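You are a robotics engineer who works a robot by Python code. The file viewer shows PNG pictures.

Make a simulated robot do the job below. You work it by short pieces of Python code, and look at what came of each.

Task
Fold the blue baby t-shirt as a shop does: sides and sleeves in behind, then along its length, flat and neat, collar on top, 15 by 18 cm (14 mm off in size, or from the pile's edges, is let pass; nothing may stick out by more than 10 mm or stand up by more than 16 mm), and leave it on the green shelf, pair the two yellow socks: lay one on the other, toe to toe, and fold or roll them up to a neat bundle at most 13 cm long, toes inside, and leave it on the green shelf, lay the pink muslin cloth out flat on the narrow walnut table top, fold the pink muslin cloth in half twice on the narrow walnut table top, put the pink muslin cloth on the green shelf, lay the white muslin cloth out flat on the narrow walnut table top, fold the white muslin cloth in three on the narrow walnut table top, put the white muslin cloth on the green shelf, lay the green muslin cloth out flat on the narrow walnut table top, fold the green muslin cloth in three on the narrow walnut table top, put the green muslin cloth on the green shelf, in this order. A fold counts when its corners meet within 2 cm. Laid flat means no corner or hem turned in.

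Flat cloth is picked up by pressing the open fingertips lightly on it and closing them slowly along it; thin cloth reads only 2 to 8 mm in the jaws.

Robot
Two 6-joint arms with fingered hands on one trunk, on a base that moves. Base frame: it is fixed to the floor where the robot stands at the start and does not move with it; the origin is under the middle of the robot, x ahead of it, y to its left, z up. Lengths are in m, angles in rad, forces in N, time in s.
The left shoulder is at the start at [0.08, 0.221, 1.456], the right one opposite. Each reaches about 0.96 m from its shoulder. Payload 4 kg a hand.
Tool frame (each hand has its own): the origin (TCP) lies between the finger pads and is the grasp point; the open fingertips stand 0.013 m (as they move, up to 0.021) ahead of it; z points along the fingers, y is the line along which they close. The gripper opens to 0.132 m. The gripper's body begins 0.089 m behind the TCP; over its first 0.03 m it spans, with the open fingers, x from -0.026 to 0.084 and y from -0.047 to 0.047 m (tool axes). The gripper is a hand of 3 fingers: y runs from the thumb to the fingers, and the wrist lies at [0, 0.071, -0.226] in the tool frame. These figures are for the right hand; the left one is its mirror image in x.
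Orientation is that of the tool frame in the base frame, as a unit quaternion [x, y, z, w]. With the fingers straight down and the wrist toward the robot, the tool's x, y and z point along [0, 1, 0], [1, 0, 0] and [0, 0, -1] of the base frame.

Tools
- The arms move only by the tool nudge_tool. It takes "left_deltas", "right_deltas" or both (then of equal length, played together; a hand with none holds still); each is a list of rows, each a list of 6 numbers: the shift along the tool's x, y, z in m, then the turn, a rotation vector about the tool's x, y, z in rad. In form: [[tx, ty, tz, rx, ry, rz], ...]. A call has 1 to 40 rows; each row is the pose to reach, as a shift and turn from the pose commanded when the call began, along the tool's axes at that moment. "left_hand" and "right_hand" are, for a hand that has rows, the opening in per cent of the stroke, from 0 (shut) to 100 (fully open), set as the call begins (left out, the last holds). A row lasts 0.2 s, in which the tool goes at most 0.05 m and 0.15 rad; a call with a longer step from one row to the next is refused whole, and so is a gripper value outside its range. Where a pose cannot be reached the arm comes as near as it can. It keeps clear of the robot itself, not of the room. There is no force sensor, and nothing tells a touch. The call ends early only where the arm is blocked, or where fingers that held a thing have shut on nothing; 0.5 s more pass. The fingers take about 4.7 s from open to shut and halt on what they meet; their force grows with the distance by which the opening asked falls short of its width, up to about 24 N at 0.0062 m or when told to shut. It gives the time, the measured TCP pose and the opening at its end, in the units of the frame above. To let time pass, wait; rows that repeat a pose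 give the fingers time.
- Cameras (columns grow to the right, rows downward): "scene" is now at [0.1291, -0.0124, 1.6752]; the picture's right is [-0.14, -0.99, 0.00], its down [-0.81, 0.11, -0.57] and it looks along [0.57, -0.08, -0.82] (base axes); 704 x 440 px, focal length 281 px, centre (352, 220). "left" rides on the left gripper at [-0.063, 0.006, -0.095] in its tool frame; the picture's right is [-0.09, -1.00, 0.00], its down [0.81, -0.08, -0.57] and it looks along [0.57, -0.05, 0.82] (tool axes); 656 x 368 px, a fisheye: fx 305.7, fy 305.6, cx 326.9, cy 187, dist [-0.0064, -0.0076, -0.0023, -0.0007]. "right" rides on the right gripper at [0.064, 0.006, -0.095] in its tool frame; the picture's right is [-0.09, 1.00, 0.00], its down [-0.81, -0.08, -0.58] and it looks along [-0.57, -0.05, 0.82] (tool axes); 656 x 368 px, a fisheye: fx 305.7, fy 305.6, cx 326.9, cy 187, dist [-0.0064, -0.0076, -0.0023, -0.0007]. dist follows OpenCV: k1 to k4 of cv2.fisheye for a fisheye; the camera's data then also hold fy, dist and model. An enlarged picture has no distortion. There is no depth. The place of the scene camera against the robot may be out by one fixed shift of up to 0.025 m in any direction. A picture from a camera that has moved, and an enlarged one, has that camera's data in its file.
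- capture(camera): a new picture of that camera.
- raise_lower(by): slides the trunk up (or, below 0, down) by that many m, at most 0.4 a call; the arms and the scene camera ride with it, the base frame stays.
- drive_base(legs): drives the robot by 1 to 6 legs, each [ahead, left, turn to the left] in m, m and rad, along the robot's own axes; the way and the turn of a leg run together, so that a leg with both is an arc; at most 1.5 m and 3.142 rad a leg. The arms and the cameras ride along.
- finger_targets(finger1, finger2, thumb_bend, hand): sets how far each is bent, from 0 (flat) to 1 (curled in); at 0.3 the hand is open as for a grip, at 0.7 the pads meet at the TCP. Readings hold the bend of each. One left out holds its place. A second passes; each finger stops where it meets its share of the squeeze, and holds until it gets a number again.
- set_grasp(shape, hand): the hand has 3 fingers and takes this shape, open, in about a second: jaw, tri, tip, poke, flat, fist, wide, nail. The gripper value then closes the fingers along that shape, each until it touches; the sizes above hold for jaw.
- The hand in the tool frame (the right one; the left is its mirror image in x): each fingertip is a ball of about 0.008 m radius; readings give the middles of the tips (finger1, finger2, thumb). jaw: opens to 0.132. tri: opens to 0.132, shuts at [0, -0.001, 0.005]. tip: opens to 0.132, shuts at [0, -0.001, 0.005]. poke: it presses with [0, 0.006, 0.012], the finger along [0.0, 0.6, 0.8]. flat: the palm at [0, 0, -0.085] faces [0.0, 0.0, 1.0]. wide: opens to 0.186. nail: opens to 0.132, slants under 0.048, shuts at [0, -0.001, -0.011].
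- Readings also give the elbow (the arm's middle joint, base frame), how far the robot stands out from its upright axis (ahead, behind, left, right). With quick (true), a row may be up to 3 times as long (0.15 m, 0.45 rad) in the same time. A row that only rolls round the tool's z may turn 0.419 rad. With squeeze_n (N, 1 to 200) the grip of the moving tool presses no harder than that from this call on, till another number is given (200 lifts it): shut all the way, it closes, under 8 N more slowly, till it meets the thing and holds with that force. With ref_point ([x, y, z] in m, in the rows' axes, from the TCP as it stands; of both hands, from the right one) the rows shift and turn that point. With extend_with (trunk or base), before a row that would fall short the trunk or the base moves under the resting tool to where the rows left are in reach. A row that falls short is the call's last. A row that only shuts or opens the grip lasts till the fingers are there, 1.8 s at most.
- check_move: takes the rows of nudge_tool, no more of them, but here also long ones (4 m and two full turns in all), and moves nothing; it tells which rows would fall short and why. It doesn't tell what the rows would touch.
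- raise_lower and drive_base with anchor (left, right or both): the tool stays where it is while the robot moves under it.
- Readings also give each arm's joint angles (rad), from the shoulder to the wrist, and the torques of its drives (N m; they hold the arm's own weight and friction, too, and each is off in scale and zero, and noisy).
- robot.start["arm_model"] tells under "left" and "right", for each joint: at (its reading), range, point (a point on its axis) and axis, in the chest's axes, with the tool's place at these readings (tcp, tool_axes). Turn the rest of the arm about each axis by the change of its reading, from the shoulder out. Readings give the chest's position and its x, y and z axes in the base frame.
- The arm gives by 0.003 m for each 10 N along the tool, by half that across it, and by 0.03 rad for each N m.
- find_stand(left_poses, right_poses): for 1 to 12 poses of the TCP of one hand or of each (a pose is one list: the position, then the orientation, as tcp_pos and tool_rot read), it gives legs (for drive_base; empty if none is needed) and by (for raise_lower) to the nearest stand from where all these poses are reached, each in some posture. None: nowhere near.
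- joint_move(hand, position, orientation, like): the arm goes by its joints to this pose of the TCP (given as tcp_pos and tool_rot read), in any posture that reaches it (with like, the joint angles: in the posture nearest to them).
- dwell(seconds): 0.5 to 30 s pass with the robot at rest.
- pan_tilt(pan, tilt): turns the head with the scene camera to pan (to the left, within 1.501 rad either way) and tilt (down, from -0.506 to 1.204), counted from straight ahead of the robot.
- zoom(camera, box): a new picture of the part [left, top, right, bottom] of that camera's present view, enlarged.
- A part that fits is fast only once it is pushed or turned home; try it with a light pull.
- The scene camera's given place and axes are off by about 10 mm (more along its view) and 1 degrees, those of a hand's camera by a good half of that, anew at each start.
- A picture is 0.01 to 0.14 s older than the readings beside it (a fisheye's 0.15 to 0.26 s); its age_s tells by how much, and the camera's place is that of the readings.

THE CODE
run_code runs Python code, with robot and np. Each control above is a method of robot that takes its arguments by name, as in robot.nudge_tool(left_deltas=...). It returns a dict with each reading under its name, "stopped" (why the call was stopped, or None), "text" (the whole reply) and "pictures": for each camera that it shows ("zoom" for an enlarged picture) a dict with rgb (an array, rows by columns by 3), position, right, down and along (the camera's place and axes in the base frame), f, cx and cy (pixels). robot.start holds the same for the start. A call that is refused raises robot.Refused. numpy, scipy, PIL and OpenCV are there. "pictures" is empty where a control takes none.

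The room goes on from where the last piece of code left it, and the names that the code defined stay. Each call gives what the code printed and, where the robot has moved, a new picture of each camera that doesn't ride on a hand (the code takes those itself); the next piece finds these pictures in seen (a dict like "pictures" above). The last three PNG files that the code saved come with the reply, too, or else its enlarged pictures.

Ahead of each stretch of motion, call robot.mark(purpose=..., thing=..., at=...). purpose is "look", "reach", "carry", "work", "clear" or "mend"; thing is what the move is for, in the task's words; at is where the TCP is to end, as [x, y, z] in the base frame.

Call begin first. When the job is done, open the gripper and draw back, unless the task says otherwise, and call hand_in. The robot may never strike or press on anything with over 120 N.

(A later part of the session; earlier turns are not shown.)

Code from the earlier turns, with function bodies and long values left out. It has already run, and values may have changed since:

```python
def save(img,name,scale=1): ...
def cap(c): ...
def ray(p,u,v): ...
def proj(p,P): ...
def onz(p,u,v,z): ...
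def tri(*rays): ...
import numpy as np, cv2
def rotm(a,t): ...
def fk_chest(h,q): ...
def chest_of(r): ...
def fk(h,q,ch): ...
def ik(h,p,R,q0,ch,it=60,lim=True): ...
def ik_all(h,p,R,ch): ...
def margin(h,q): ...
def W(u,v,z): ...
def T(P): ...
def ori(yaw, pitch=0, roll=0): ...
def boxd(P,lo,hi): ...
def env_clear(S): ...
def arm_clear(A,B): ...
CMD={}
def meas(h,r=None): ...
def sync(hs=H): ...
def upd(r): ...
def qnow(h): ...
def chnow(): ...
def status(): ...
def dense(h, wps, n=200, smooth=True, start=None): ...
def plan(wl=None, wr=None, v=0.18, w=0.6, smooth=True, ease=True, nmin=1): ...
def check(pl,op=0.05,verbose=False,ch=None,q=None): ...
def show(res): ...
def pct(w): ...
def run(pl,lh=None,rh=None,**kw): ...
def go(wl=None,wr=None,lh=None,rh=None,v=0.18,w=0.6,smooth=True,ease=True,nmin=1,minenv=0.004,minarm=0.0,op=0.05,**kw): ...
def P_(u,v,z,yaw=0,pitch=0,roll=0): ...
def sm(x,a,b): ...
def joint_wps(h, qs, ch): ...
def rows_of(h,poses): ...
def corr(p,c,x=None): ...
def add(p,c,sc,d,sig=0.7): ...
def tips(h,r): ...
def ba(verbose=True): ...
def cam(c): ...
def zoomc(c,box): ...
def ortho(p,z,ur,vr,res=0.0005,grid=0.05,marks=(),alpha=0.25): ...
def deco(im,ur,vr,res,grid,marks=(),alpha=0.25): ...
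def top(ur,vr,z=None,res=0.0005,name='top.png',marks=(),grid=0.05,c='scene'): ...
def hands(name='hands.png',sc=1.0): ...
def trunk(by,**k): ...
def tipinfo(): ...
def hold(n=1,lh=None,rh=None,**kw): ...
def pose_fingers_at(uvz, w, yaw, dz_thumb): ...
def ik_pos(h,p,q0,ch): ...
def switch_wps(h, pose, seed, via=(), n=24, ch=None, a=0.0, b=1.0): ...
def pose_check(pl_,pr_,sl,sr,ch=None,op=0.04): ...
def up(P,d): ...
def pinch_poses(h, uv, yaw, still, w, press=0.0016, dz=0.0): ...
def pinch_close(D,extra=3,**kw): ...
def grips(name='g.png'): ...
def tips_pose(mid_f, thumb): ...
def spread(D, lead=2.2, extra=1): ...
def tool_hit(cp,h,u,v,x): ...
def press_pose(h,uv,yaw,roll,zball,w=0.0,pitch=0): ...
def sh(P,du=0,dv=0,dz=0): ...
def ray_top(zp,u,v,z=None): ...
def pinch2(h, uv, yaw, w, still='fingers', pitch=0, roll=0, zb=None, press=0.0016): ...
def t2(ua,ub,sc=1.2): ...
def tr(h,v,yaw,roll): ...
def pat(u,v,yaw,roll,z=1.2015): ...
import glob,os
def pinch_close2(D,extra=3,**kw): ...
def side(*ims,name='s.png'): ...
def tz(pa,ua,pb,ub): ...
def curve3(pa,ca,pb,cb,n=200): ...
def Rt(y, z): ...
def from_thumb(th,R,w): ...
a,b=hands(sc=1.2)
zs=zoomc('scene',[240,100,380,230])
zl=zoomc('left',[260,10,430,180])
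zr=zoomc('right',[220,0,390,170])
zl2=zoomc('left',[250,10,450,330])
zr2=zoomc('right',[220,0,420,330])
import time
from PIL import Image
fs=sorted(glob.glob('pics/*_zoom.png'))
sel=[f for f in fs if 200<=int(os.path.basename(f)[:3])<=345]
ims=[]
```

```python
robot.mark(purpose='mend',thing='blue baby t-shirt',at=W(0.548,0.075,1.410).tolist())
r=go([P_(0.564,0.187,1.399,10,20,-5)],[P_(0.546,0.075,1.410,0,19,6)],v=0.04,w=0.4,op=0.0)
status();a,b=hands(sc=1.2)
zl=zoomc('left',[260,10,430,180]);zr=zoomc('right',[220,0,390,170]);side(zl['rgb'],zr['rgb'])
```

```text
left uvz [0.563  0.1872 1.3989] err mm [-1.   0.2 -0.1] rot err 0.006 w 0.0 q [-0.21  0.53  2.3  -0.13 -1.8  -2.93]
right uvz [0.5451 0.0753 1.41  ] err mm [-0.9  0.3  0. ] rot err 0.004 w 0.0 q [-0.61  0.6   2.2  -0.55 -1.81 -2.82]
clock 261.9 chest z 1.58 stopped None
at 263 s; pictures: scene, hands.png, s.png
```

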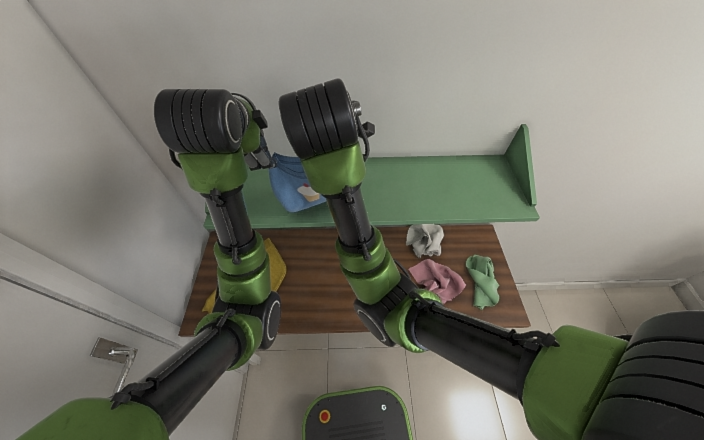

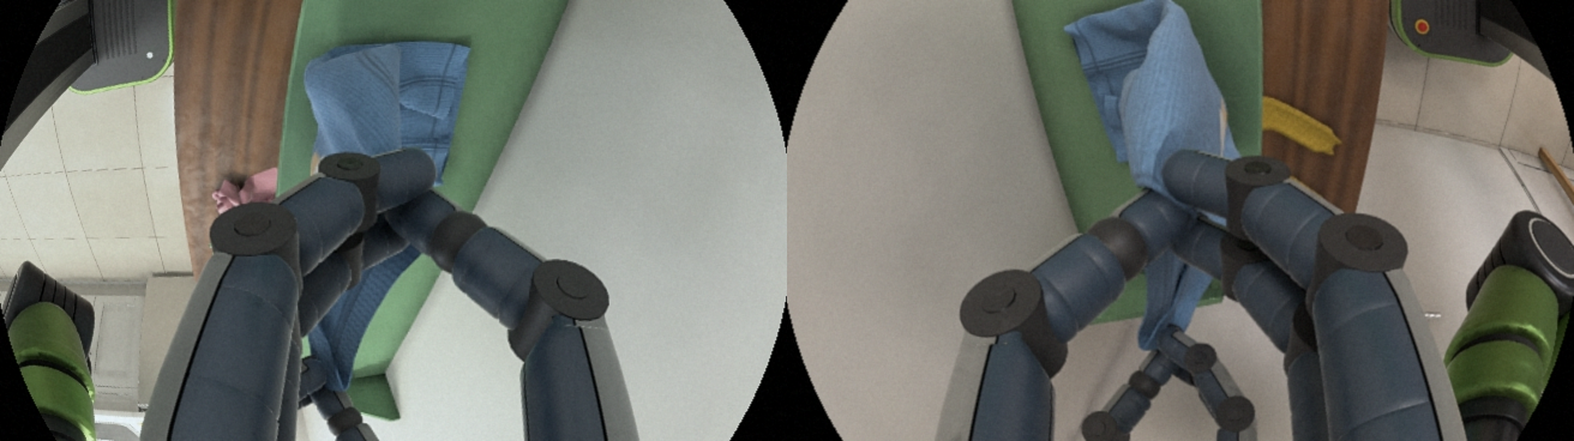

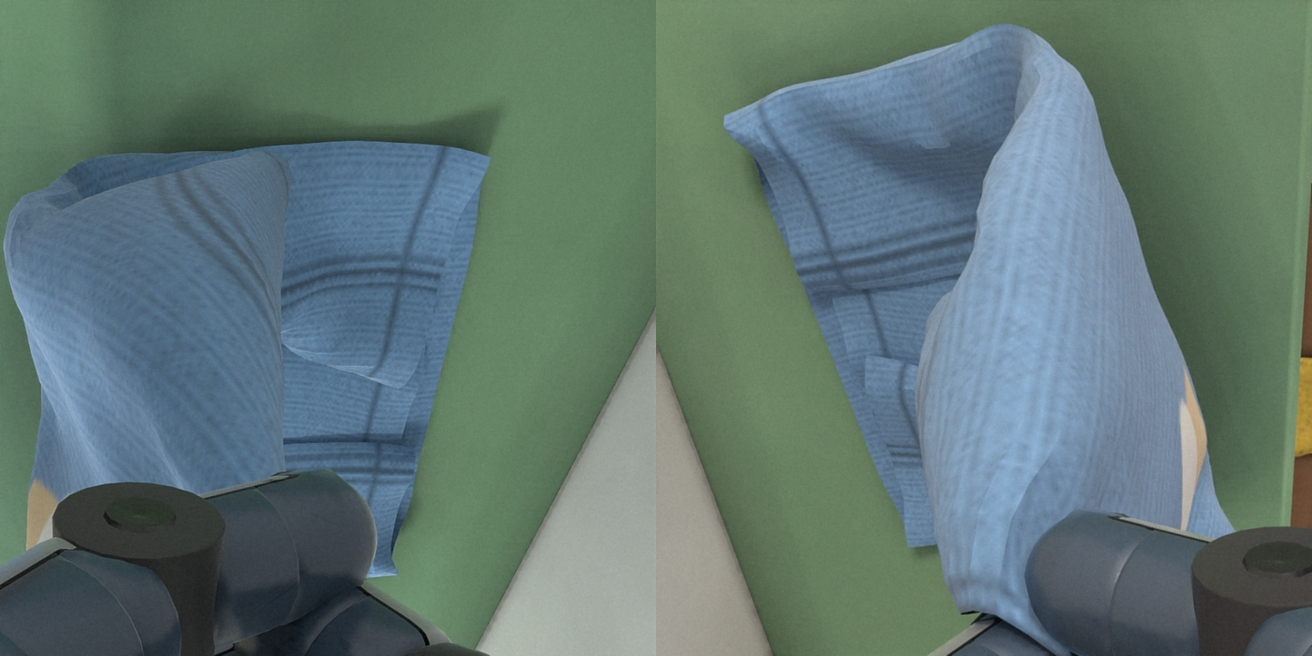

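```python
for nm,ua,ub in (('hemL',(490,157),(251,547)),('hemR',(397,575),(68,118)),('flapcorner',(404,388),(209,357))):
    o=tz(zl,ua,zr,ub);print(nm,T(o[0]),np.round(o[1][0],4))
zs=zoomc('scene',[250,130,350,225]);save(zs['rgb'],'zs.png')
```

```text
hemL [0.7013 0.2041 1.1914] 0.0005
hemR [0.7287 0.0507 1.1954] 0.0
flapcorner [0.7031 0.1272 1.1885] 0.0004
at 263 s; pictures: zs.png
```

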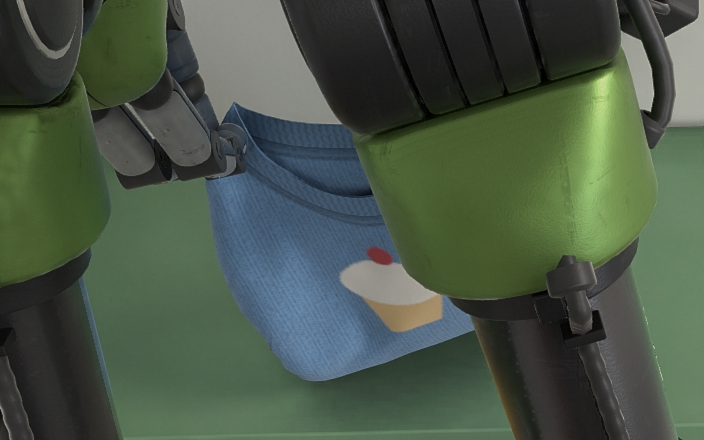

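```python
zl3=zoomc('left',[225,10,425,210]);zr3=zoomc('right',[210,0,410,200]);side(zl3['rgb'],zr3['rgb'])
for z in (1.20,1.21,1.22,1.23,1.24,1.25,1.26):
    P=onz(zs,312,378,z);Q=onz(zr,350,24,z);print(z,'L',T(P),np.round(proj(zl3,P[None])),'R',T(Q),np.round(np.linalg.norm(T(Q)-[0.7287,0.0507,1.1954]),3),np.round(np.linalg.norm(Q-CMD['right'][0]),3))
```

```text
1.2 L [0.581 0.177 1.2  ] [[196. 164.]] R [0.6291 0.0321 1.2   ] 0.101 0.23
1.21 L [0.5736 0.1745 1.21  ] [[177. 179.]] R [0.6251 0.0312 1.21  ] 0.106 0.219
1.22 L [0.5661 0.1719 1.22  ] [[157. 196.]] R [0.621  0.0303 1.22  ] 0.112 0.209
1.23 L [0.5587 0.1694 1.23  ] [[135. 214.]] R [0.6169 0.0295 1.23  ] 0.119 0.199
1.24 L [0.5512 0.1668 1.24  ] [[111. 233.]] R [0.6128 0.0286 1.24  ] 0.126 0.188
1.25 L [0.5438 0.1643 1.25  ] [[ 86. 253.]] R [0.6087 0.0277 1.25  ] 0.134 0.178
1.26 L [0.5363 0.1618 1.26  ] [[ 58. 275.]] R [0.6046 0.0268 1.26  ] 0.142 0.168
at 263 s; pictures: s.png
```

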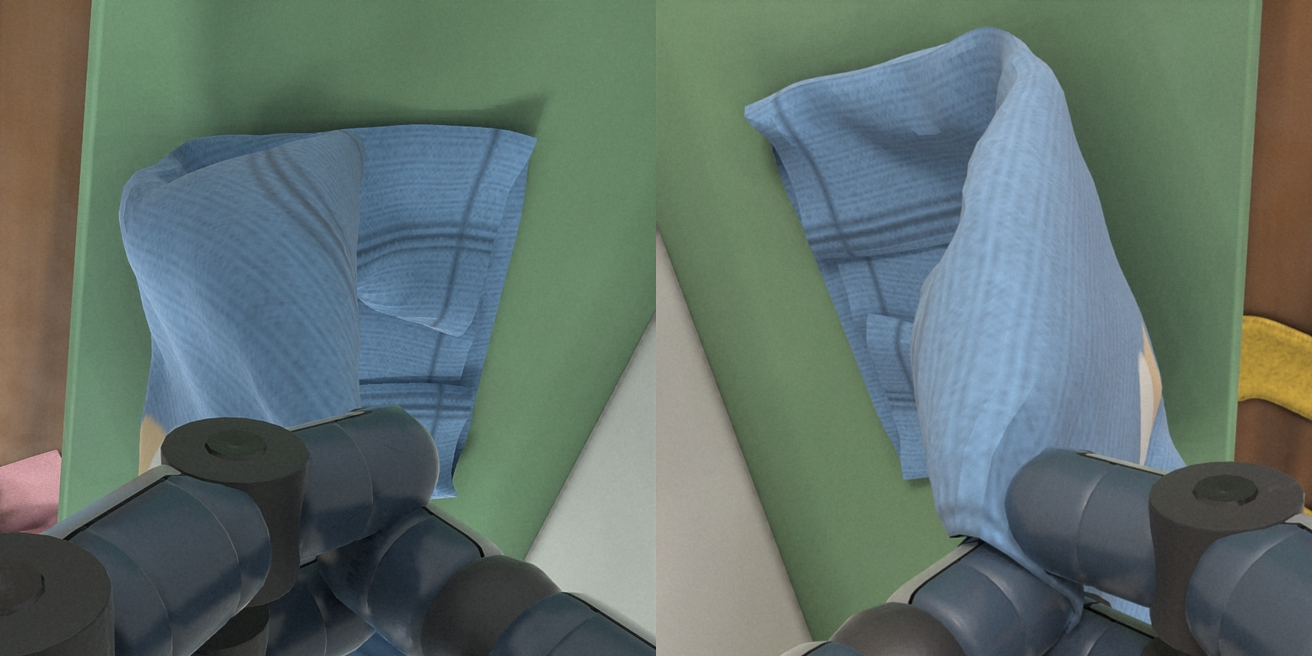

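```python
robot.mark(purpose='mend',thing='blue baby t-shirt',at=W(0.588,0.200,1.408).tolist())
r=go([P_(0.588,0.200,1.408,12,20,-5)],[P_(0.582,0.088,1.400,1,19,6)],v=0.05,w=0.4,op=0.0)
status();a,b=hands(sc=1.2)
zl=zoomc('left',[225,10,425,210]);zr=zoomc('right',[210,0,410,200]);side(zl['rgb'],zr['rgb'])
zs=zoomc('scene',[250,130,350,225]);save(zs['rgb'],'zs.png')
```

```text
left uvz [0.5872 0.1997 1.4084] err mm [-0.8 -0.3  0.4] rot err 0.004 w 0.0 q [-0.18  0.58  2.22 -0.12 -1.78 -2.92]
right uvz [0.5809 0.0878 1.4002] err mm [-1.1 -0.2  0.2] rot err 0.008 w 0.0 q [-0.58  0.62  2.08 -0.5  -1.72 -2.79]
clock 264.4 chest z 1.58 stopped None
at 266 s; pictures: scene, hands.png, s.png, zs.png
```

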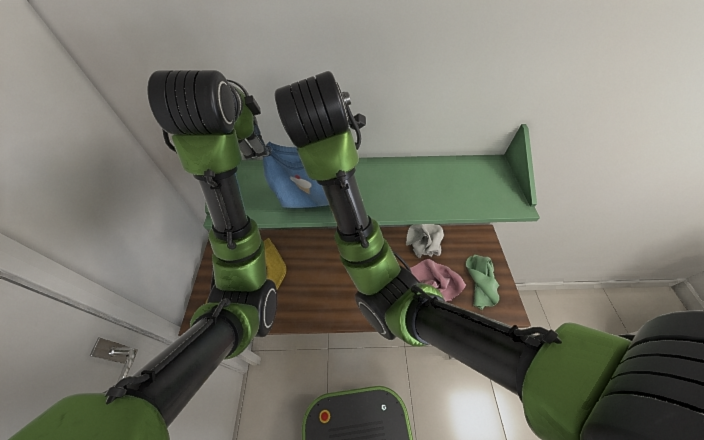

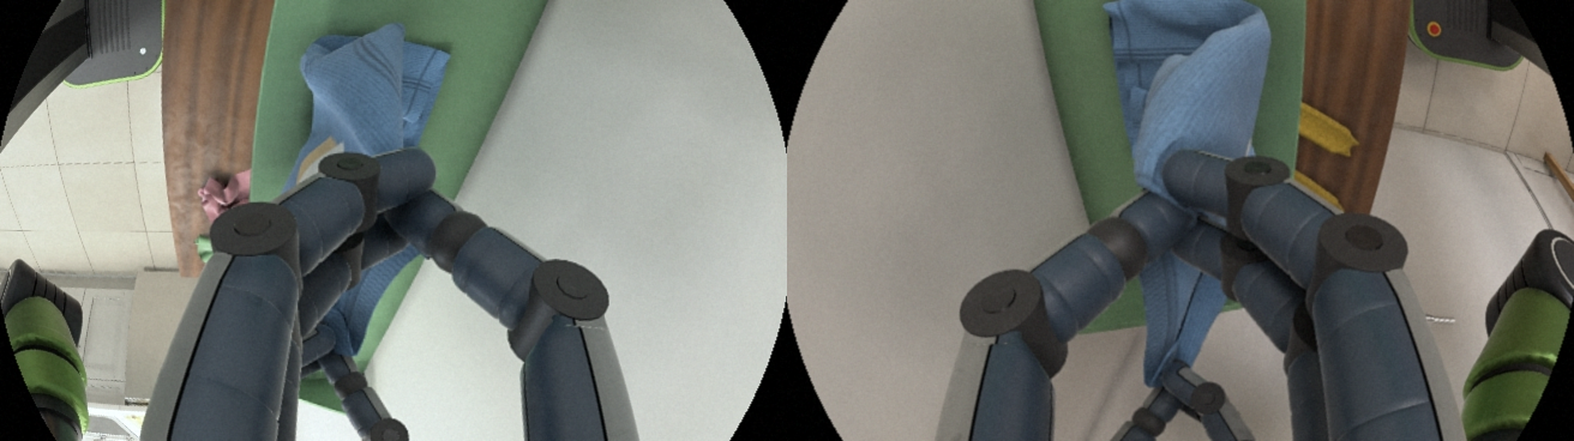

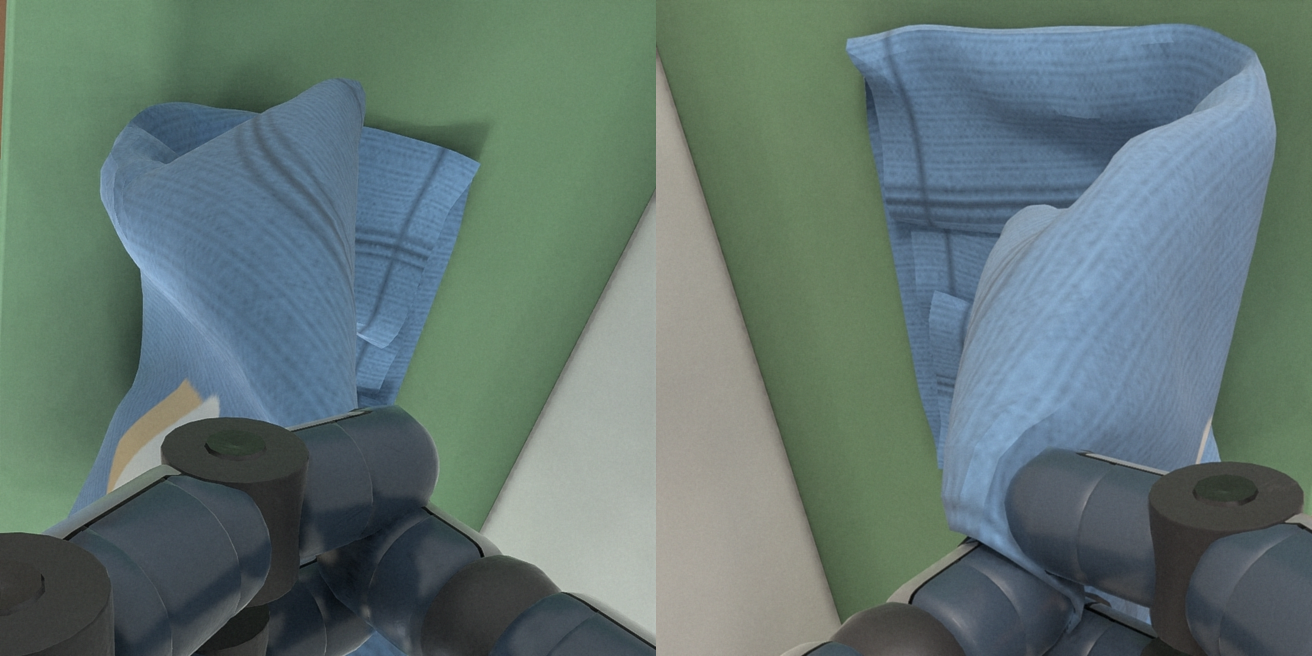

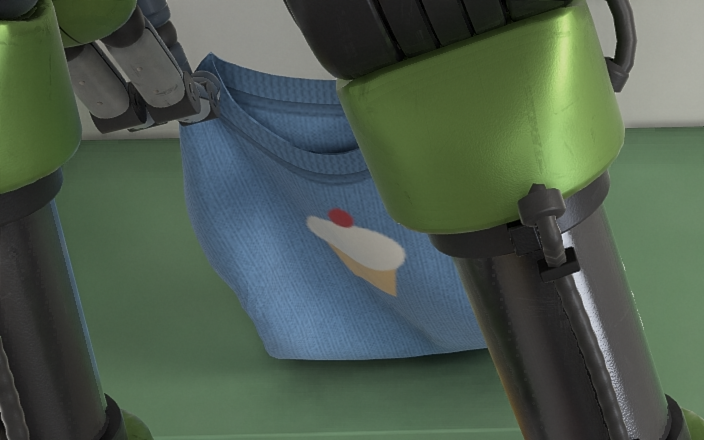

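```python
print('hem L',T(onz(zl,480,163,1.191)),'hem R',T(onz(zr,191,39,1.195)))
for z in (1.24,1.26,1.28,1.29,1.30,1.31,1.32):
    P=onz(zl,350,82,z);print(z,T(P),np.round(proj(zs,P[None])),np.round(proj(b,P[None])*1.2+[787,0]))
for z in (1.22,1.24,1.26,1.28):
    P=onz(zl,160,163,z);print('neck',z,T(P),np.round(proj(zs,P[None])))
for z in (1.20,1.21,1.22,1.23):
    P=onz(zs,272,357,z);print('bendL',z,T(P),np.round(proj(zl,P[None])))
zr4=zoomc('right',[250,150,400,368]);save(zr4['rgb'],'zr.png')
```

```text
hem L [0.7114 0.2051 1.191 ] hem R [0.7139 0.0465 1.195 ]
1.24 [0.6346 0.2264 1.24  ] [[222. 263.]] [[1192.  215.]]
1.26 [0.6266 0.2297 1.26  ] [[206. 250.]] [[1194.  234.]]
1.28 [0.6185 0.2329 1.28  ] [[188. 237.]] [[1196.  255.]]
1.29 [0.6145 0.2346 1.29  ] [[179. 229.]] [[1198.  266.]]
1.3 [0.6105 0.2362 1.3   ] [[170. 222.]] [[1199.  278.]]
1.31 [0.6065 0.2378 1.31  ] [[160. 214.]] [[1200.  290.]]
1.32 [0.6025 0.2395 1.32  ] [[150. 206.]] [[1202.  302.]]
neck 1.22 [0.5919 0.1896 1.22  ] [[285. 342.]]
neck 1.24 [0.5877 0.1954 1.24  ] [[267. 326.]]
neck 1.26 [0.5835 0.2012 1.26  ] [[247. 309.]]
neck 1.28 [0.5793 0.2069 1.28  ] [[227. 291.]]
bendL 1.2 [0.5971 0.2018 1.2   ] [[173. 102.]]
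bendL 1.21 [0.5893 0.1988 1.21  ] [[151. 117.]]
bendL 1.22 [0.5816 0.1959 1.22  ] [[128. 132.]]
bendL 1.23 [0.5739 0.1929 1.23  ] [[103. 149.]]
at 266 s; pictures: zr.png
```

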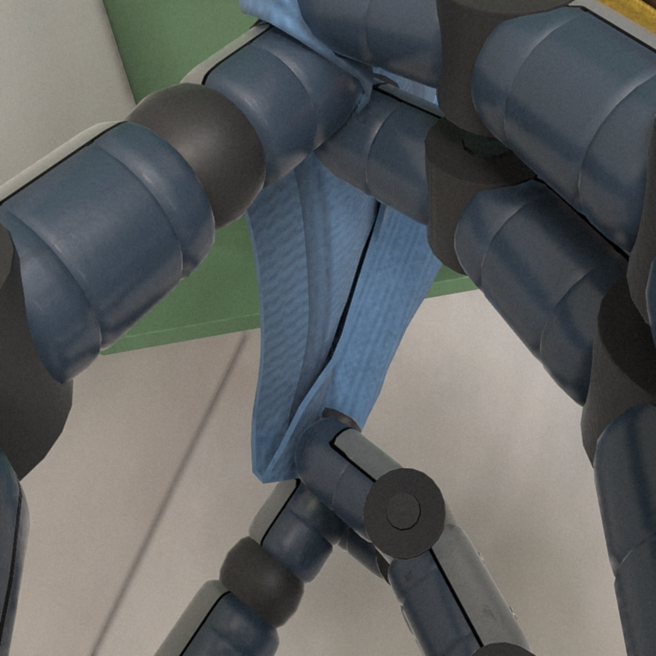

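```python
wl=[P_(0.595,0.186,1.388,12,20,-9),P_(0.622,0.168,1.361,10,20,-14)]
wr=[P_(0.593,0.074,1.386,0,19,3),P_(0.622,0.056,1.363,-2,19,0)]
pl=plan(wl,wr,v=0.06,w=0.4);res=check(pl,0.0);show(res)
assert res['ik']<0.002 and res['arm'][0]>0 and res['env'][0]>0.003
robot.mark(purpose='mend',thing='blue baby t-shirt',at=wl[-1][0].tolist())
r=run(pl)
status();a,b=hands(sc=1.2)
zl=zoomc('left',[225,10,445,230]);zr=zoomc('right',[210,0,430,220]);side(zl['rgb'],zr['rgb'])
zs=zoomc('scene',[250,130,350,225]);save(zs['rgb'],'zs.png')
```

```text
{'ik': 0, 'mar': (0.09, 'left', 0, [-0.17, 0.58, 2.21, -0.11, -1.76, -2.91]), 'env': (0.14, 'thumb', 'wall', 'left', 7), 'arm': (0.035, 'wrist', 'wrist', 0), 'jump': 0.04, 'N': 8} {'left': [-0.15, 0.51, 2.09, 0.04, -1.56, -2.83], 'right': [-0.51, 0.59, 1.96, -0.54, -1.62, -2.79]}
left uvz [0.621  0.1681 1.361 ] err mm [-1.   0.1  0. ] rot err 0.003 w 0.0 q [-0.15  0.51  2.11  0.04 -1.57 -2.83]
right uvz [0.6212 0.0564 1.3636] err mm [-0.8  0.4  0.6] rot err 0.006 w 0.0 q [-0.52  0.59  1.98 -0.55 -1.62 -2.79]
clock 267.7 chest z 1.58 stopped None
at 269 s; pictures: scene, hands.png, s.png, zs.png
```

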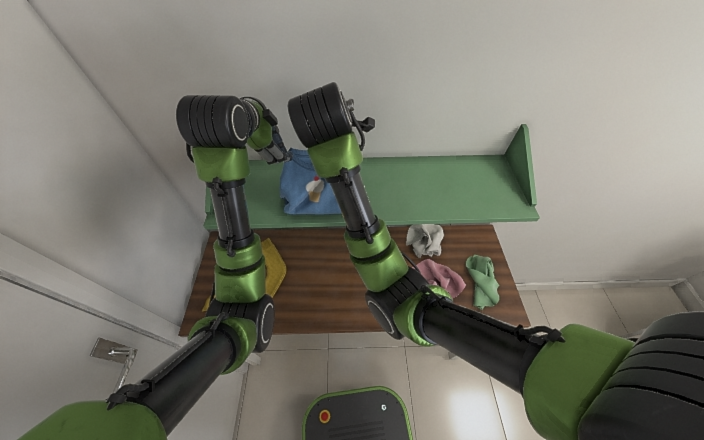

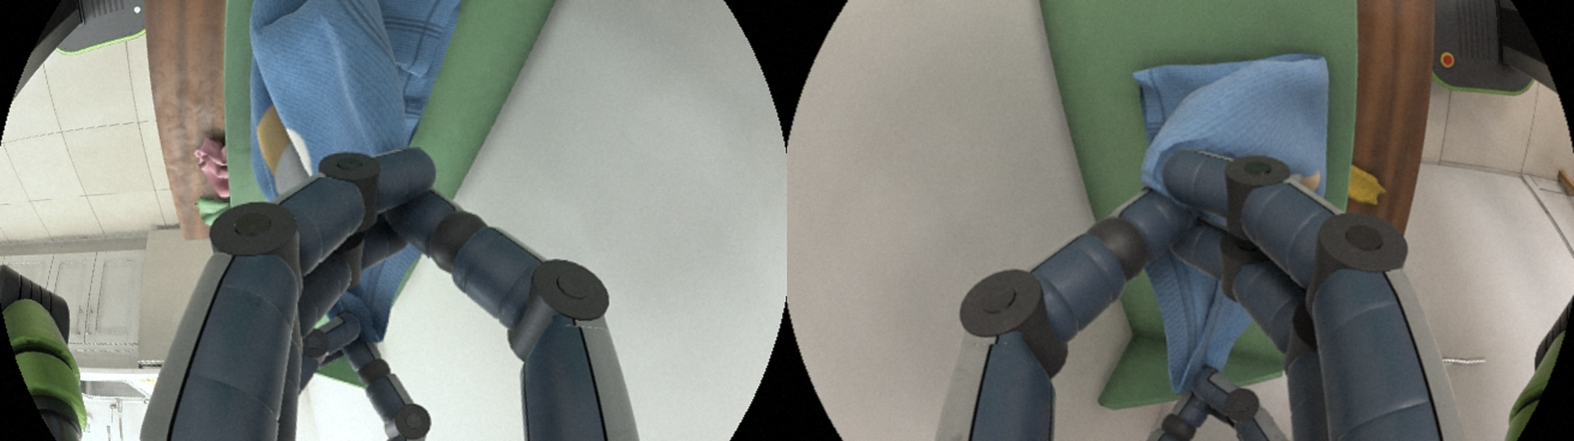

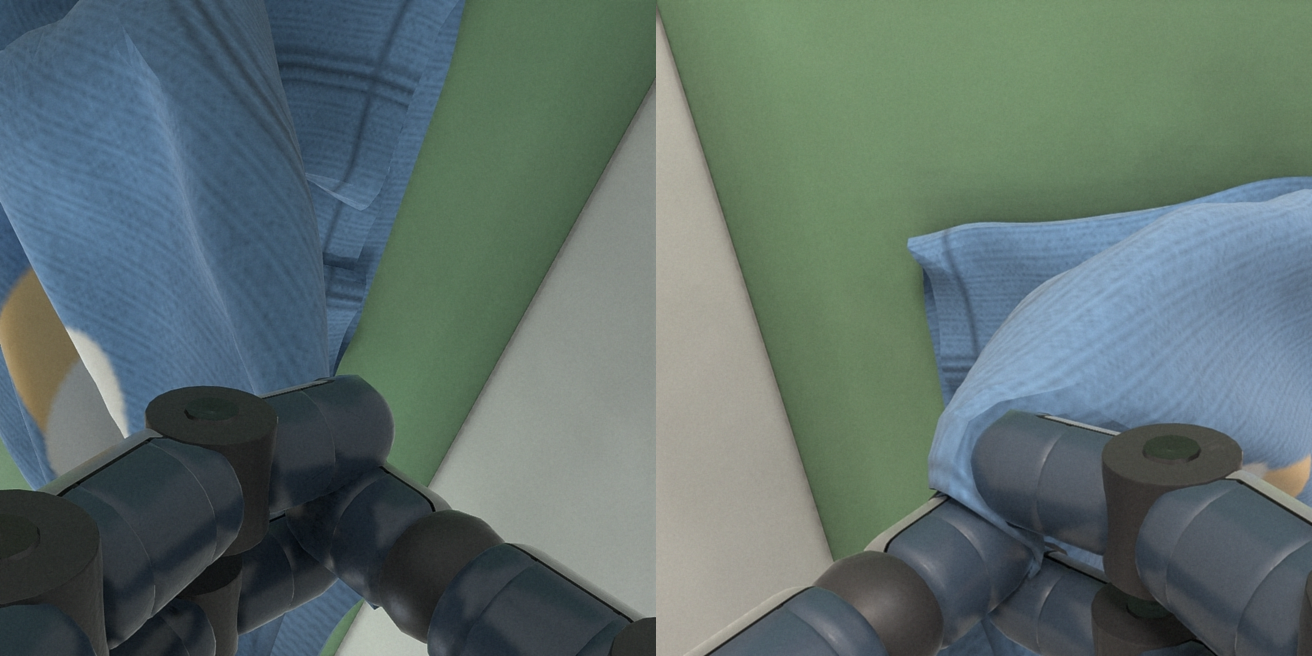

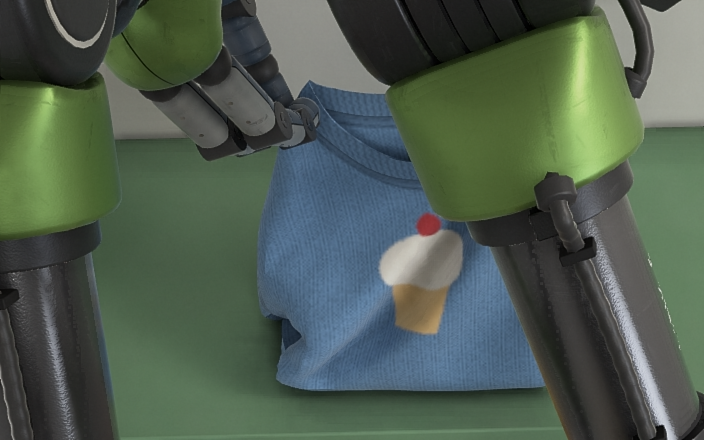

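```python
for p in ((258,265),(262,313),(280,317),(300,340),(277,378)):
    print(p,[np.round(T(onz(zs,*p,z)),3).tolist() for z in (1.20,1.22,1.24,1.26,1.28)])
print('hem R',T(onz(zr,252,243,1.195)),'fold R',T(onz(b,(1326-787)/1.2,60/1.2,1.205)))
print('hem edge',[np.round(T(onz(zl,*p,1.19)),3).tolist() for p in ((465,0),(410,180),(350,345))])
print('sleeve sil',[np.round(T(onz(zl,265,0,z)),3).tolist() for z in (1.22,1.24,1.26)])
zl4=zoomc('left',[190,0,400,100]);save(zl4['rgb'],'zl.png')
```

```text
(258, 265) [[0.668, 0.219, 1.2], [0.65, 0.212, 1.22], [0.633, 0.206, 1.24], [0.615, 0.199, 1.26], [0.597, 0.193, 1.28]]
(262, 313) [[0.63, 0.212, 1.2], [0.614, 0.205, 1.22], [0.597, 0.199, 1.24], [0.581, 0.193, 1.26], [0.564, 0.187, 1.28]]
(280, 317) [[0.627, 0.201, 1.2], [0.61, 0.195, 1.22], [0.594, 0.189, 1.24], [0.578, 0.183, 1.26], [0.561, 0.177, 1.28]]
(300, 340) [[0.609, 0.187, 1.2], [0.593, 0.181, 1.22], [0.578, 0.176, 1.24], [0.562, 0.171, 1.26], [0.546, 0.165, 1.28]]
(277, 378) [[0.582, 0.197, 1.2], [0.567, 0.191, 1.22], [0.552, 0.186, 1.24], [0.537, 0.18, 1.26], [0.522, 0.174, 1.28]]
hem R [0.7157 0.0481 1.195 ] fold R [0.5756 0.0382 1.205 ]
hem edge [[0.712, 0.195, 1.19], [0.715, 0.141, 1.19], [0.716, 0.07, 1.19]]
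sleeve sil [[0.642, 0.192, 1.22], [0.636, 0.198, 1.24], [0.629, 0.203, 1.26]]
at 270 s; pictures: zl.png
```

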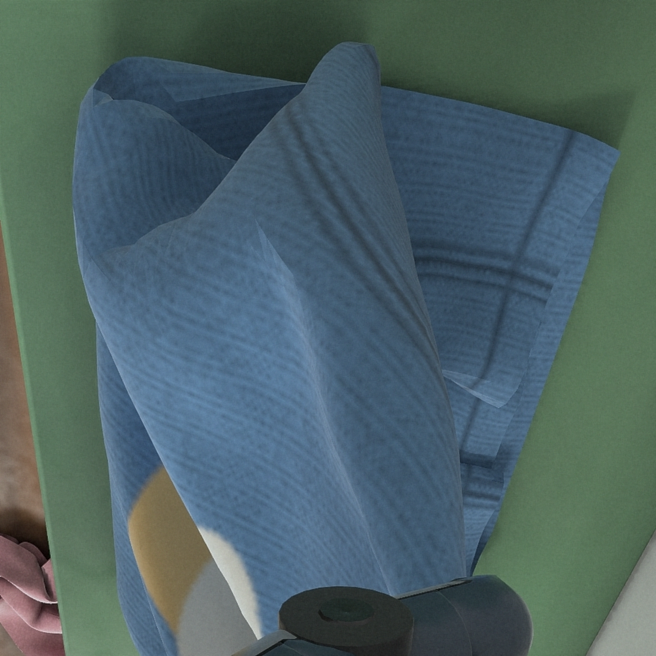

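```python
for z in (1.20,1.21,1.22,1.23,1.24,1.25):
    P=onz(zl4,355,44,z);print(z,np.round(T(P),3),np.round(proj(zs,P[None])))
for p in ((130,58),(230,74),(305,85),(380,90),(500,112),(620,150)):print(p,np.round(T(onz(zl4,*p,1.195)),3))
for z in (1.21,1.22,1.23,1.24):
    P=onz(zl4,235,160,z);Q=onz(zl4,85,262,z+0.03);print(z,np.round(T(P),3),np.round(proj(zs,P[None])),np.round(T(Q),3),np.round(proj(zs,Q[None])))
```

```text
1.2 [0.631 0.214 1.2  ] [[259. 312.]]
1.21 [0.629 0.215 1.21 ] [[252. 304.]]
1.22 [0.626 0.217 1.22 ] [[245. 296.]]
1.23 [0.624 0.218 1.23 ] [[238. 289.]]
1.24 [0.622 0.22  1.24 ] [[231. 280.]]
1.25 [0.619 0.221 1.25 ] [[223. 272.]]
(130, 58) [0.583 0.2   1.195]
(230, 74) [0.605 0.202 1.195]
(305, 85) [0.622 0.203 1.195]
(380, 90) [0.64  0.206 1.195]
(500, 112) [0.672 0.208 1.195]
(620, 150) [0.709 0.207 1.195]
1.21 [0.605 0.189 1.21 ] [[292. 335.]] [0.572 0.174 1.24 ] [[303. 348.]]
1.22 [0.604 0.192 1.22 ] [[283. 326.]] [0.572 0.178 1.25 ] [[292. 336.]]
1.23 [0.602 0.195 1.23 ] [[275. 317.]] [0.572 0.182 1.26 ] [[281. 325.]]
1.24 [0.601 0.197 1.24 ] [[266. 308.]] [0.573 0.186 1.27 ] [[270. 313.]]
at 270 s; pictures: none, as the robot has not moved
```

```python
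wl=[P_(0.595,0.172,1.372,10,20,-12),P_(0.556,0.176,1.371,9,20,-12)]
wr=[P_(0.595,0.060,1.371,-1,19,1),P_(0.556,0.064,1.369,-2,19,2)]
pl=plan(wl,wr,v=0.07,w=0.4);res=check(pl,0.0);show(res)
assert res['ik']<0.002 and res['arm'][0]>0 and res['env'][0]>0.003
robot.mark(purpose='mend',thing='blue baby t-shirt',at=wl[-1][0].tolist())
r=run(pl)
status();a,b=hands(sc=1.2)
zl=zoomc('left',[200,0,440,130]);zr=zoomc('right',[210,0,450,130]);side(zl['rgb'],zr['rgb'])
zs=zoomc('scene',[250,135,350,230]);save(zs['rgb'],'zs.png')
```

```text
{'ik': 0, 'mar': (0.14, 'left', 5, [-0.16, 0.44, 2.3, 0.02, -1.7, -2.86]), 'env': (0.143, 'thumb', 'wall', 'right', 0), 'arm': (0.042, 'wrist', 'wrist', 2), 'jump': 0.04, 'N': 7} {'left': [-0.16, 0.43, 2.31, 0.02, -1.71, -2.86], 'right': [-0.6, 0.52, 2.14, -0.6, -1.73, -2.78]}
left uvz [0.5545 0.1754 1.3718] err mm [-1.5 -0.6  0.8] rot err 0.004 w 0.0 q [-0.16  0.43  2.33  0.02 -1.72 -2.86]
right uvz [0.5546 0.0641 1.3694] err mm [-1.4  0.1  0.4] rot err 0.003 w 0.0 q [-0.61  0.52  2.15 -0.61 -1.74 -2.78]
clock 272.8 chest z 1.58 stopped None
at 273 s; pictures: scene, hands.png, s.png, zs.png
```

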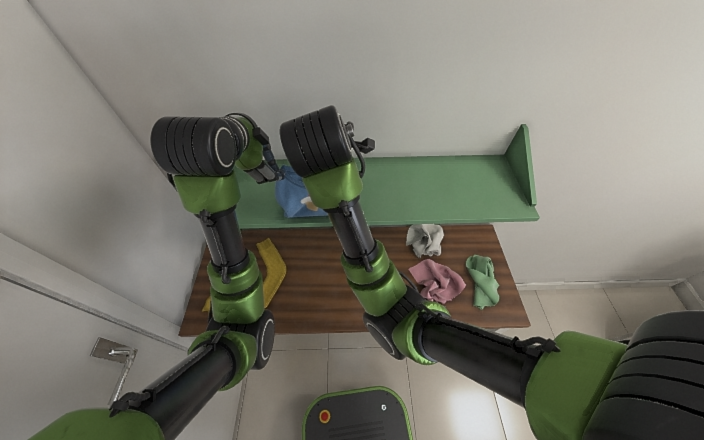

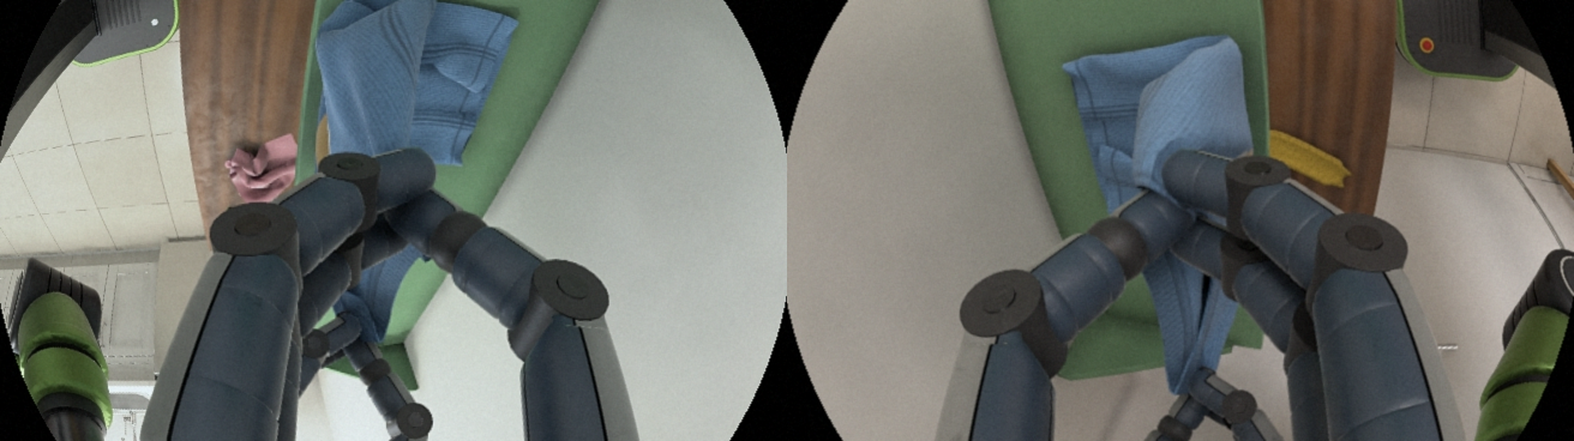

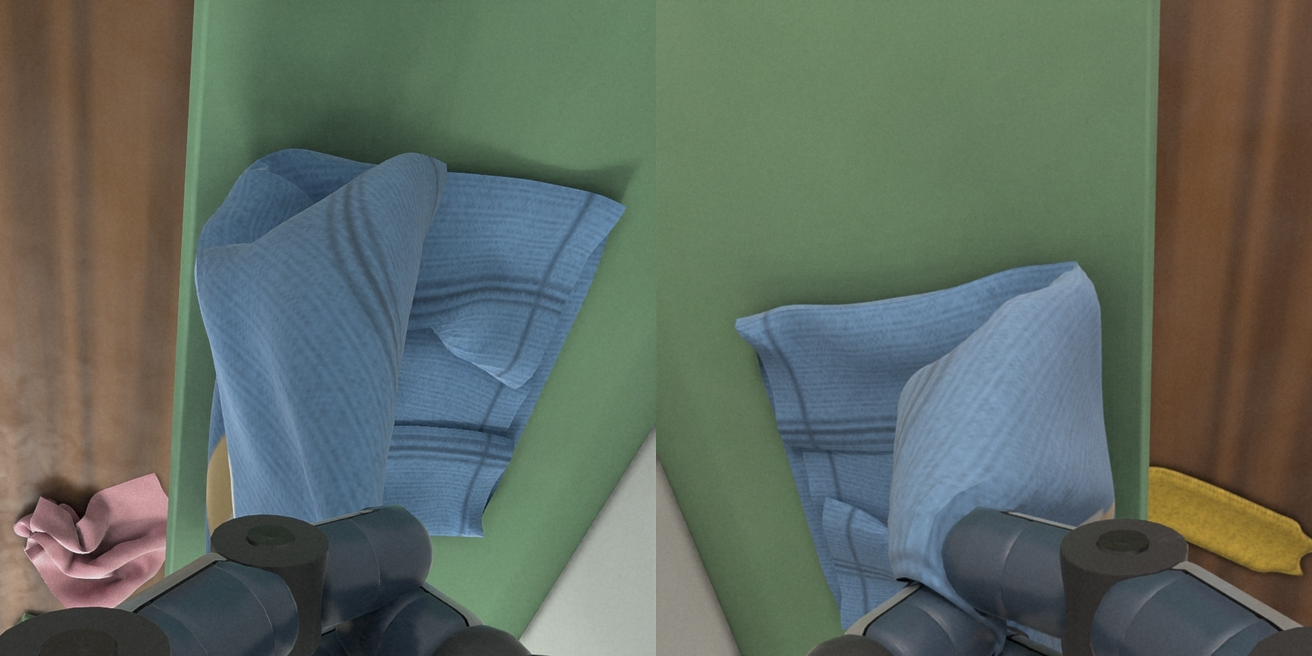

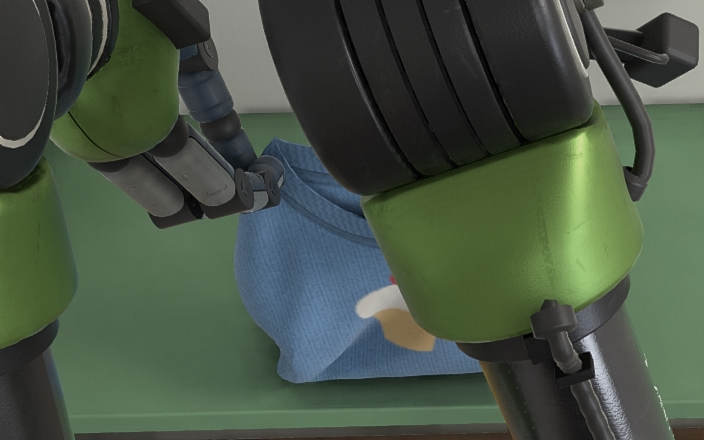

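```python
print('hem L',T(onz(zl,626,206,1.191)),'hem R',T(onz(zr,80,321,1.195)),T(onz(zl,482,537,1.195)))
for z in (1.19,1.20,1.21,1.22):
    P=onz(zs,292,381,z);print('bendL',z,np.round(T(P),3),np.round(proj(zl,P[None])),'bendR',np.round(T(onz(zr,420,264,z)),3),np.round(T(onz(zs,480,373,z)),3))
for z in (1.22,1.23,1.24,1.25):
    P=onz(zl,415,154,z);print('tip',z,np.round(T(P),3),np.round(proj(zs,P[None])))
for z in (1.22,1.24,1.26):
    P=onz(zl,252,243,z);print('notch',z,np.round(T(P),3),np.round(proj(zs,P[None])))
```

```text
hem L [0.7113 0.205  1.191 ] hem R [0.716  0.0472 1.195 ] [0.716  0.0457 1.195 ]
bendL 1.19 [0.57  0.189 1.19 ] [[256. 181.]] bendR [0.575 0.039 1.19 ] [0.573 0.081 1.19 ]
bendL 1.2 [0.563 0.187 1.2  ] [[239. 197.]] bendR [0.573 0.037 1.2  ] [0.566 0.08  1.2  ]
bendL 1.21 [0.556 0.184 1.21 ] [[221. 214.]] bendR [0.571 0.036 1.21 ] [0.558 0.079 1.21 ]
bendL 1.22 [0.549 0.181 1.22 ] [[201. 233.]] bendR [0.569 0.034 1.22 ] [0.551 0.078 1.22 ]
tip 1.22 [0.608 0.211 1.22 ] [[251. 297.]]
tip 1.23 [0.604 0.213 1.23 ] [[242. 292.]]
tip 1.24 [0.599 0.215 1.24 ] [[234. 287.]]
tip 1.25 [0.595 0.217 1.25 ] [[225. 282.]]
notch 1.22 [0.564 0.181 1.22 ] [[296. 359.]]
notch 1.24 [0.559 0.187 1.24 ] [[276. 344.]]
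notch 1.26 [0.554 0.194 1.26 ] [[254. 329.]]
at 273 s; pictures: none, as the robot has not moved
```

```python
wl=[P_(0.596,0.175,1.364,9,20,-11),P_(0.633,0.179,1.344,9,20,-9),P_(0.667,0.188,1.319,10,20,-7),P_(0.693,0.193,1.287,10,20,-6)]
wr=[P_(0.597,0.063,1.362,-2,19,2),P_(0.635,0.067,1.342,-1,19,3),P_(0.670,0.076,1.317,0,19,5),P_(0.697,0.081,1.286,1,19,6)]
pl=plan(wl,wr,v=0.07,w=0.4);res=check(pl,0.0);show(res)
assert res['ik']<0.002 and res['arm'][0]>0 and res['env'][0]>0.003
robot.mark(purpose='mend',thing='blue baby t-shirt',at=wl[-1][0].tolist())
r=run(pl)
status();a,b=hands(sc=1.2)
zl=zoomc('left',[120,0,400,200]);zr=zoomc('right',[260,0,540,200]);side(zl['rgb'],zr['rgb'])
zs=zoomc('scene',[255,135,355,230]);save(zs['rgb'],'zs.png')
```

```text
{'ik': 0, 'mar': (0.11, 'left', 6, [-0.17, 0.5, 2.07, -0.03, -1.53, -2.89]), 'env': (0.065, 'thumb', 'wall', 'right', 14), 'arm': (0.039, 'wrist', 'wrist', 7), 'jump': 0.04, 'N': 15} {'left': [-0.16, 0.52, 1.8, -0.08, -1.28, -2.89], 'right': [-0.42, 0.58, 1.68, -0.38, -1.28, -2.69]}
left uvz [0.6916 0.1919 1.2878] err mm [-1.4 -1.1  0.8] rot err 0.004 w 0.0 q [-0.17  0.51  1.82 -0.09 -1.29 -2.89]
right uvz [0.6961 0.0807 1.2867] err mm [-0.9 -0.3  0.7] rot err 0.005 w 0.0 q [-0.42  0.57  1.7  -0.38 -1.29 -2.7 ]
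clock 276.6 chest z 1.58 stopped None
at 277 s; pictures: scene, hands.png, s.png, zs.png
```

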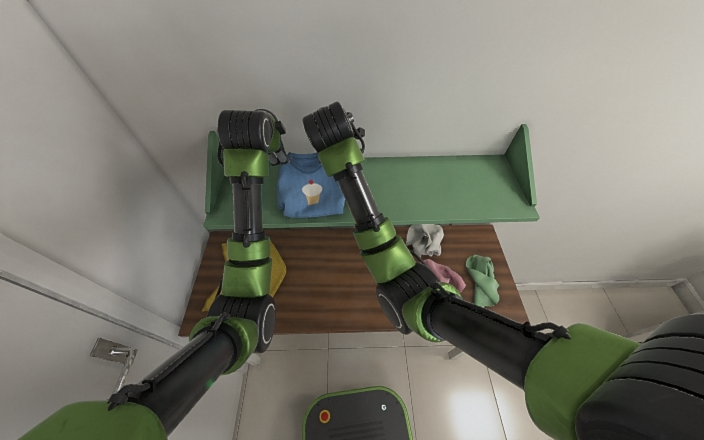

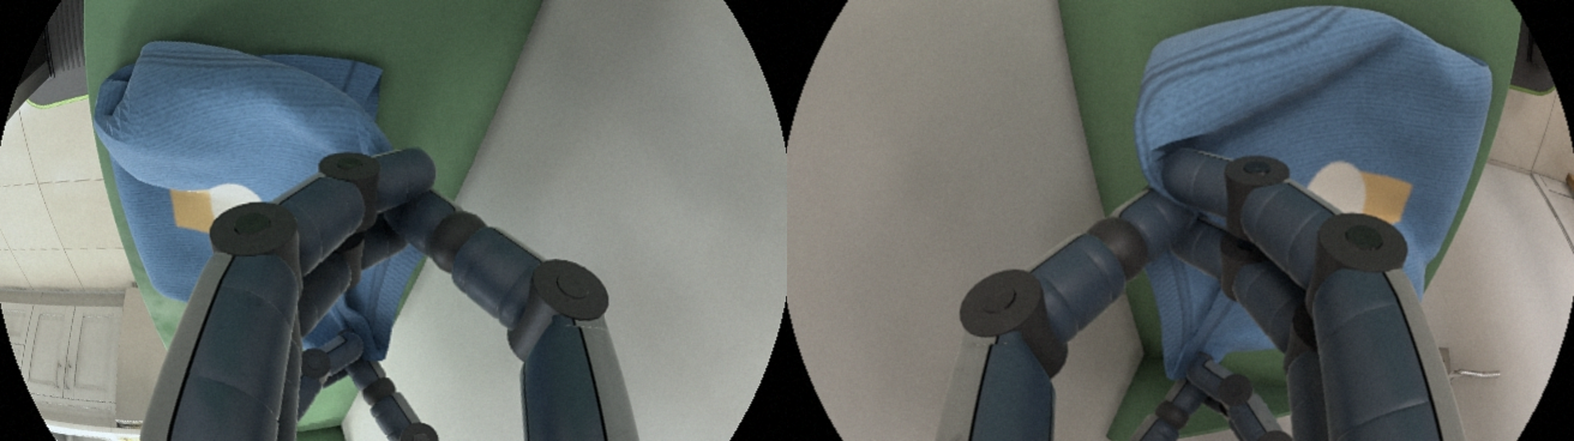

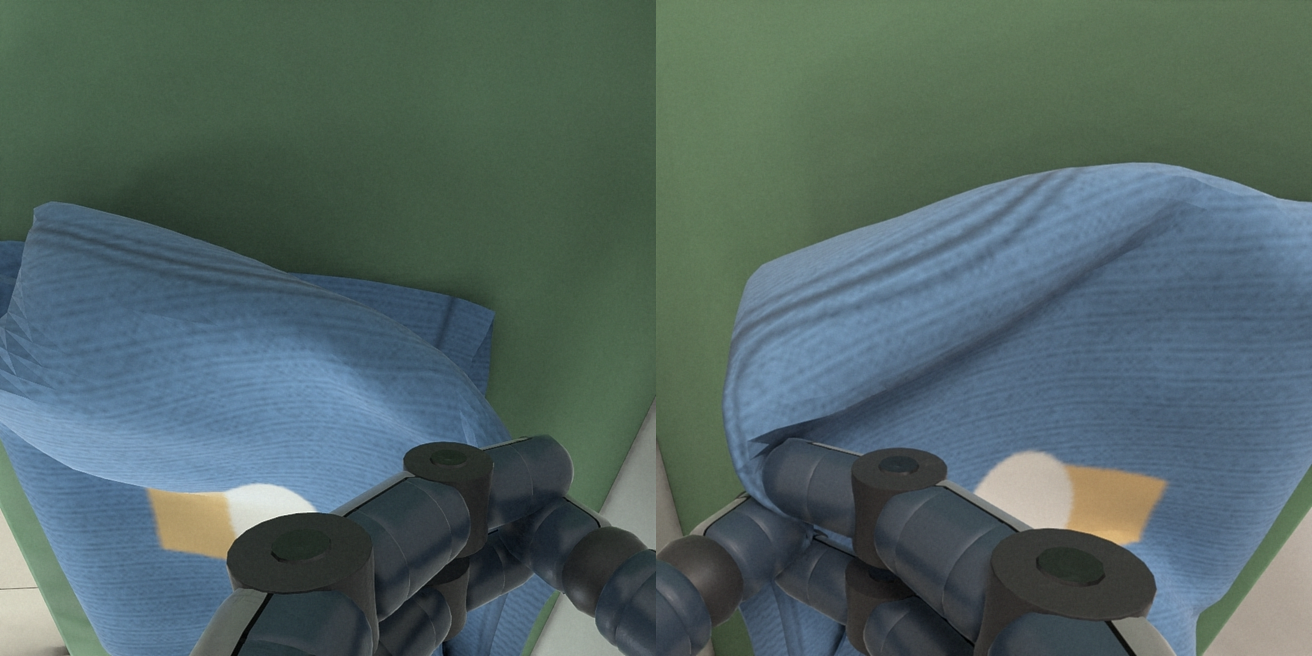

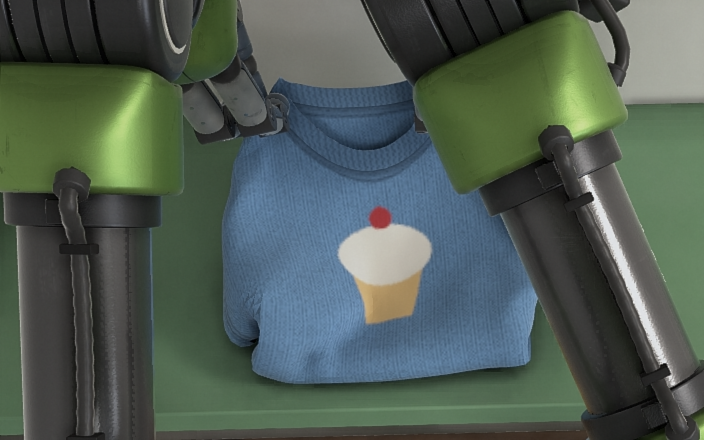

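```python
zl=zoomc('left',[60,0,400,220]);zr=zoomc('right',[260,0,600,220]);side(zl['rgb'],zr['rgb'])
for p in ((223,240),(226,330),(248,345),(254,370),(530,360),(538,305)):
    print(p,[np.round(T(onz(zs,*p,z)),3).tolist() for z in (1.20,1.22,1.24)])
print('L',[np.round(T(onz(a,150/1.2,42/1.2,z)),3).tolist() for z in (1.19,1.20,1.22)],'hem',np.round(T(onz(a,382/1.2,69/1.2,1.191)),3))
for p in ((1155,45),(1250,17),(1345,6),(1420,35),(1490,66)):
    print('R',p,[np.round(T(onz(b,(p[0]-787)/1.2,p[1]/1.2,z)),3).tolist() for z in (1.20,1.22,1.24,1.26)])
```

```text
(223, 240) [[0.67, 0.226, 1.2], [0.652, 0.219, 1.22], [0.634, 0.212, 1.24]]
(226, 330) [[0.6, 0.215, 1.2], [0.585, 0.209, 1.22], [0.569, 0.202, 1.24]]
(248, 345) [[0.589, 0.201, 1.2], [0.574, 0.195, 1.22], [0.559, 0.189, 1.24]]
(254, 370) [[0.571, 0.196, 1.2], [0.557, 0.19, 1.22], [0.542, 0.184, 1.24]]
(530, 360) [[0.574, 0.038, 1.2], [0.559, 0.038, 1.22], [0.545, 0.037, 1.24]]
(538, 305) [[0.614, 0.033, 1.2], [0.598, 0.033, 1.22], [0.582, 0.033, 1.24]]
L [[0.593, 0.212, 1.19], [0.596, 0.215, 1.2], [0.601, 0.22, 1.22]] hem [0.71  0.205 1.191]
R (1155, 45) [[0.735, 0.051, 1.2], [0.726, 0.046, 1.22], [0.718, 0.041, 1.24], [0.709, 0.037, 1.26]]
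R (1250, 17) [[0.69, 0.037, 1.2], [0.686, 0.034, 1.22], [0.683, 0.031, 1.24], [0.68, 0.028, 1.26]]
R (1345, 6) [[0.649, 0.028, 1.2], [0.651, 0.026, 1.22], [0.653, 0.024, 1.24], [0.655, 0.022, 1.26]]
R (1420, 35) [[0.615, 0.034, 1.2], [0.621, 0.031, 1.22], [0.627, 0.029, 1.24], [0.633, 0.026, 1.26]]
R (1490, 66) [[0.577, 0.039, 1.2], [0.588, 0.036, 1.22], [0.599, 0.032, 1.24], [0.609, 0.029, 1.26]]
at 277 s; pictures: s.png
```

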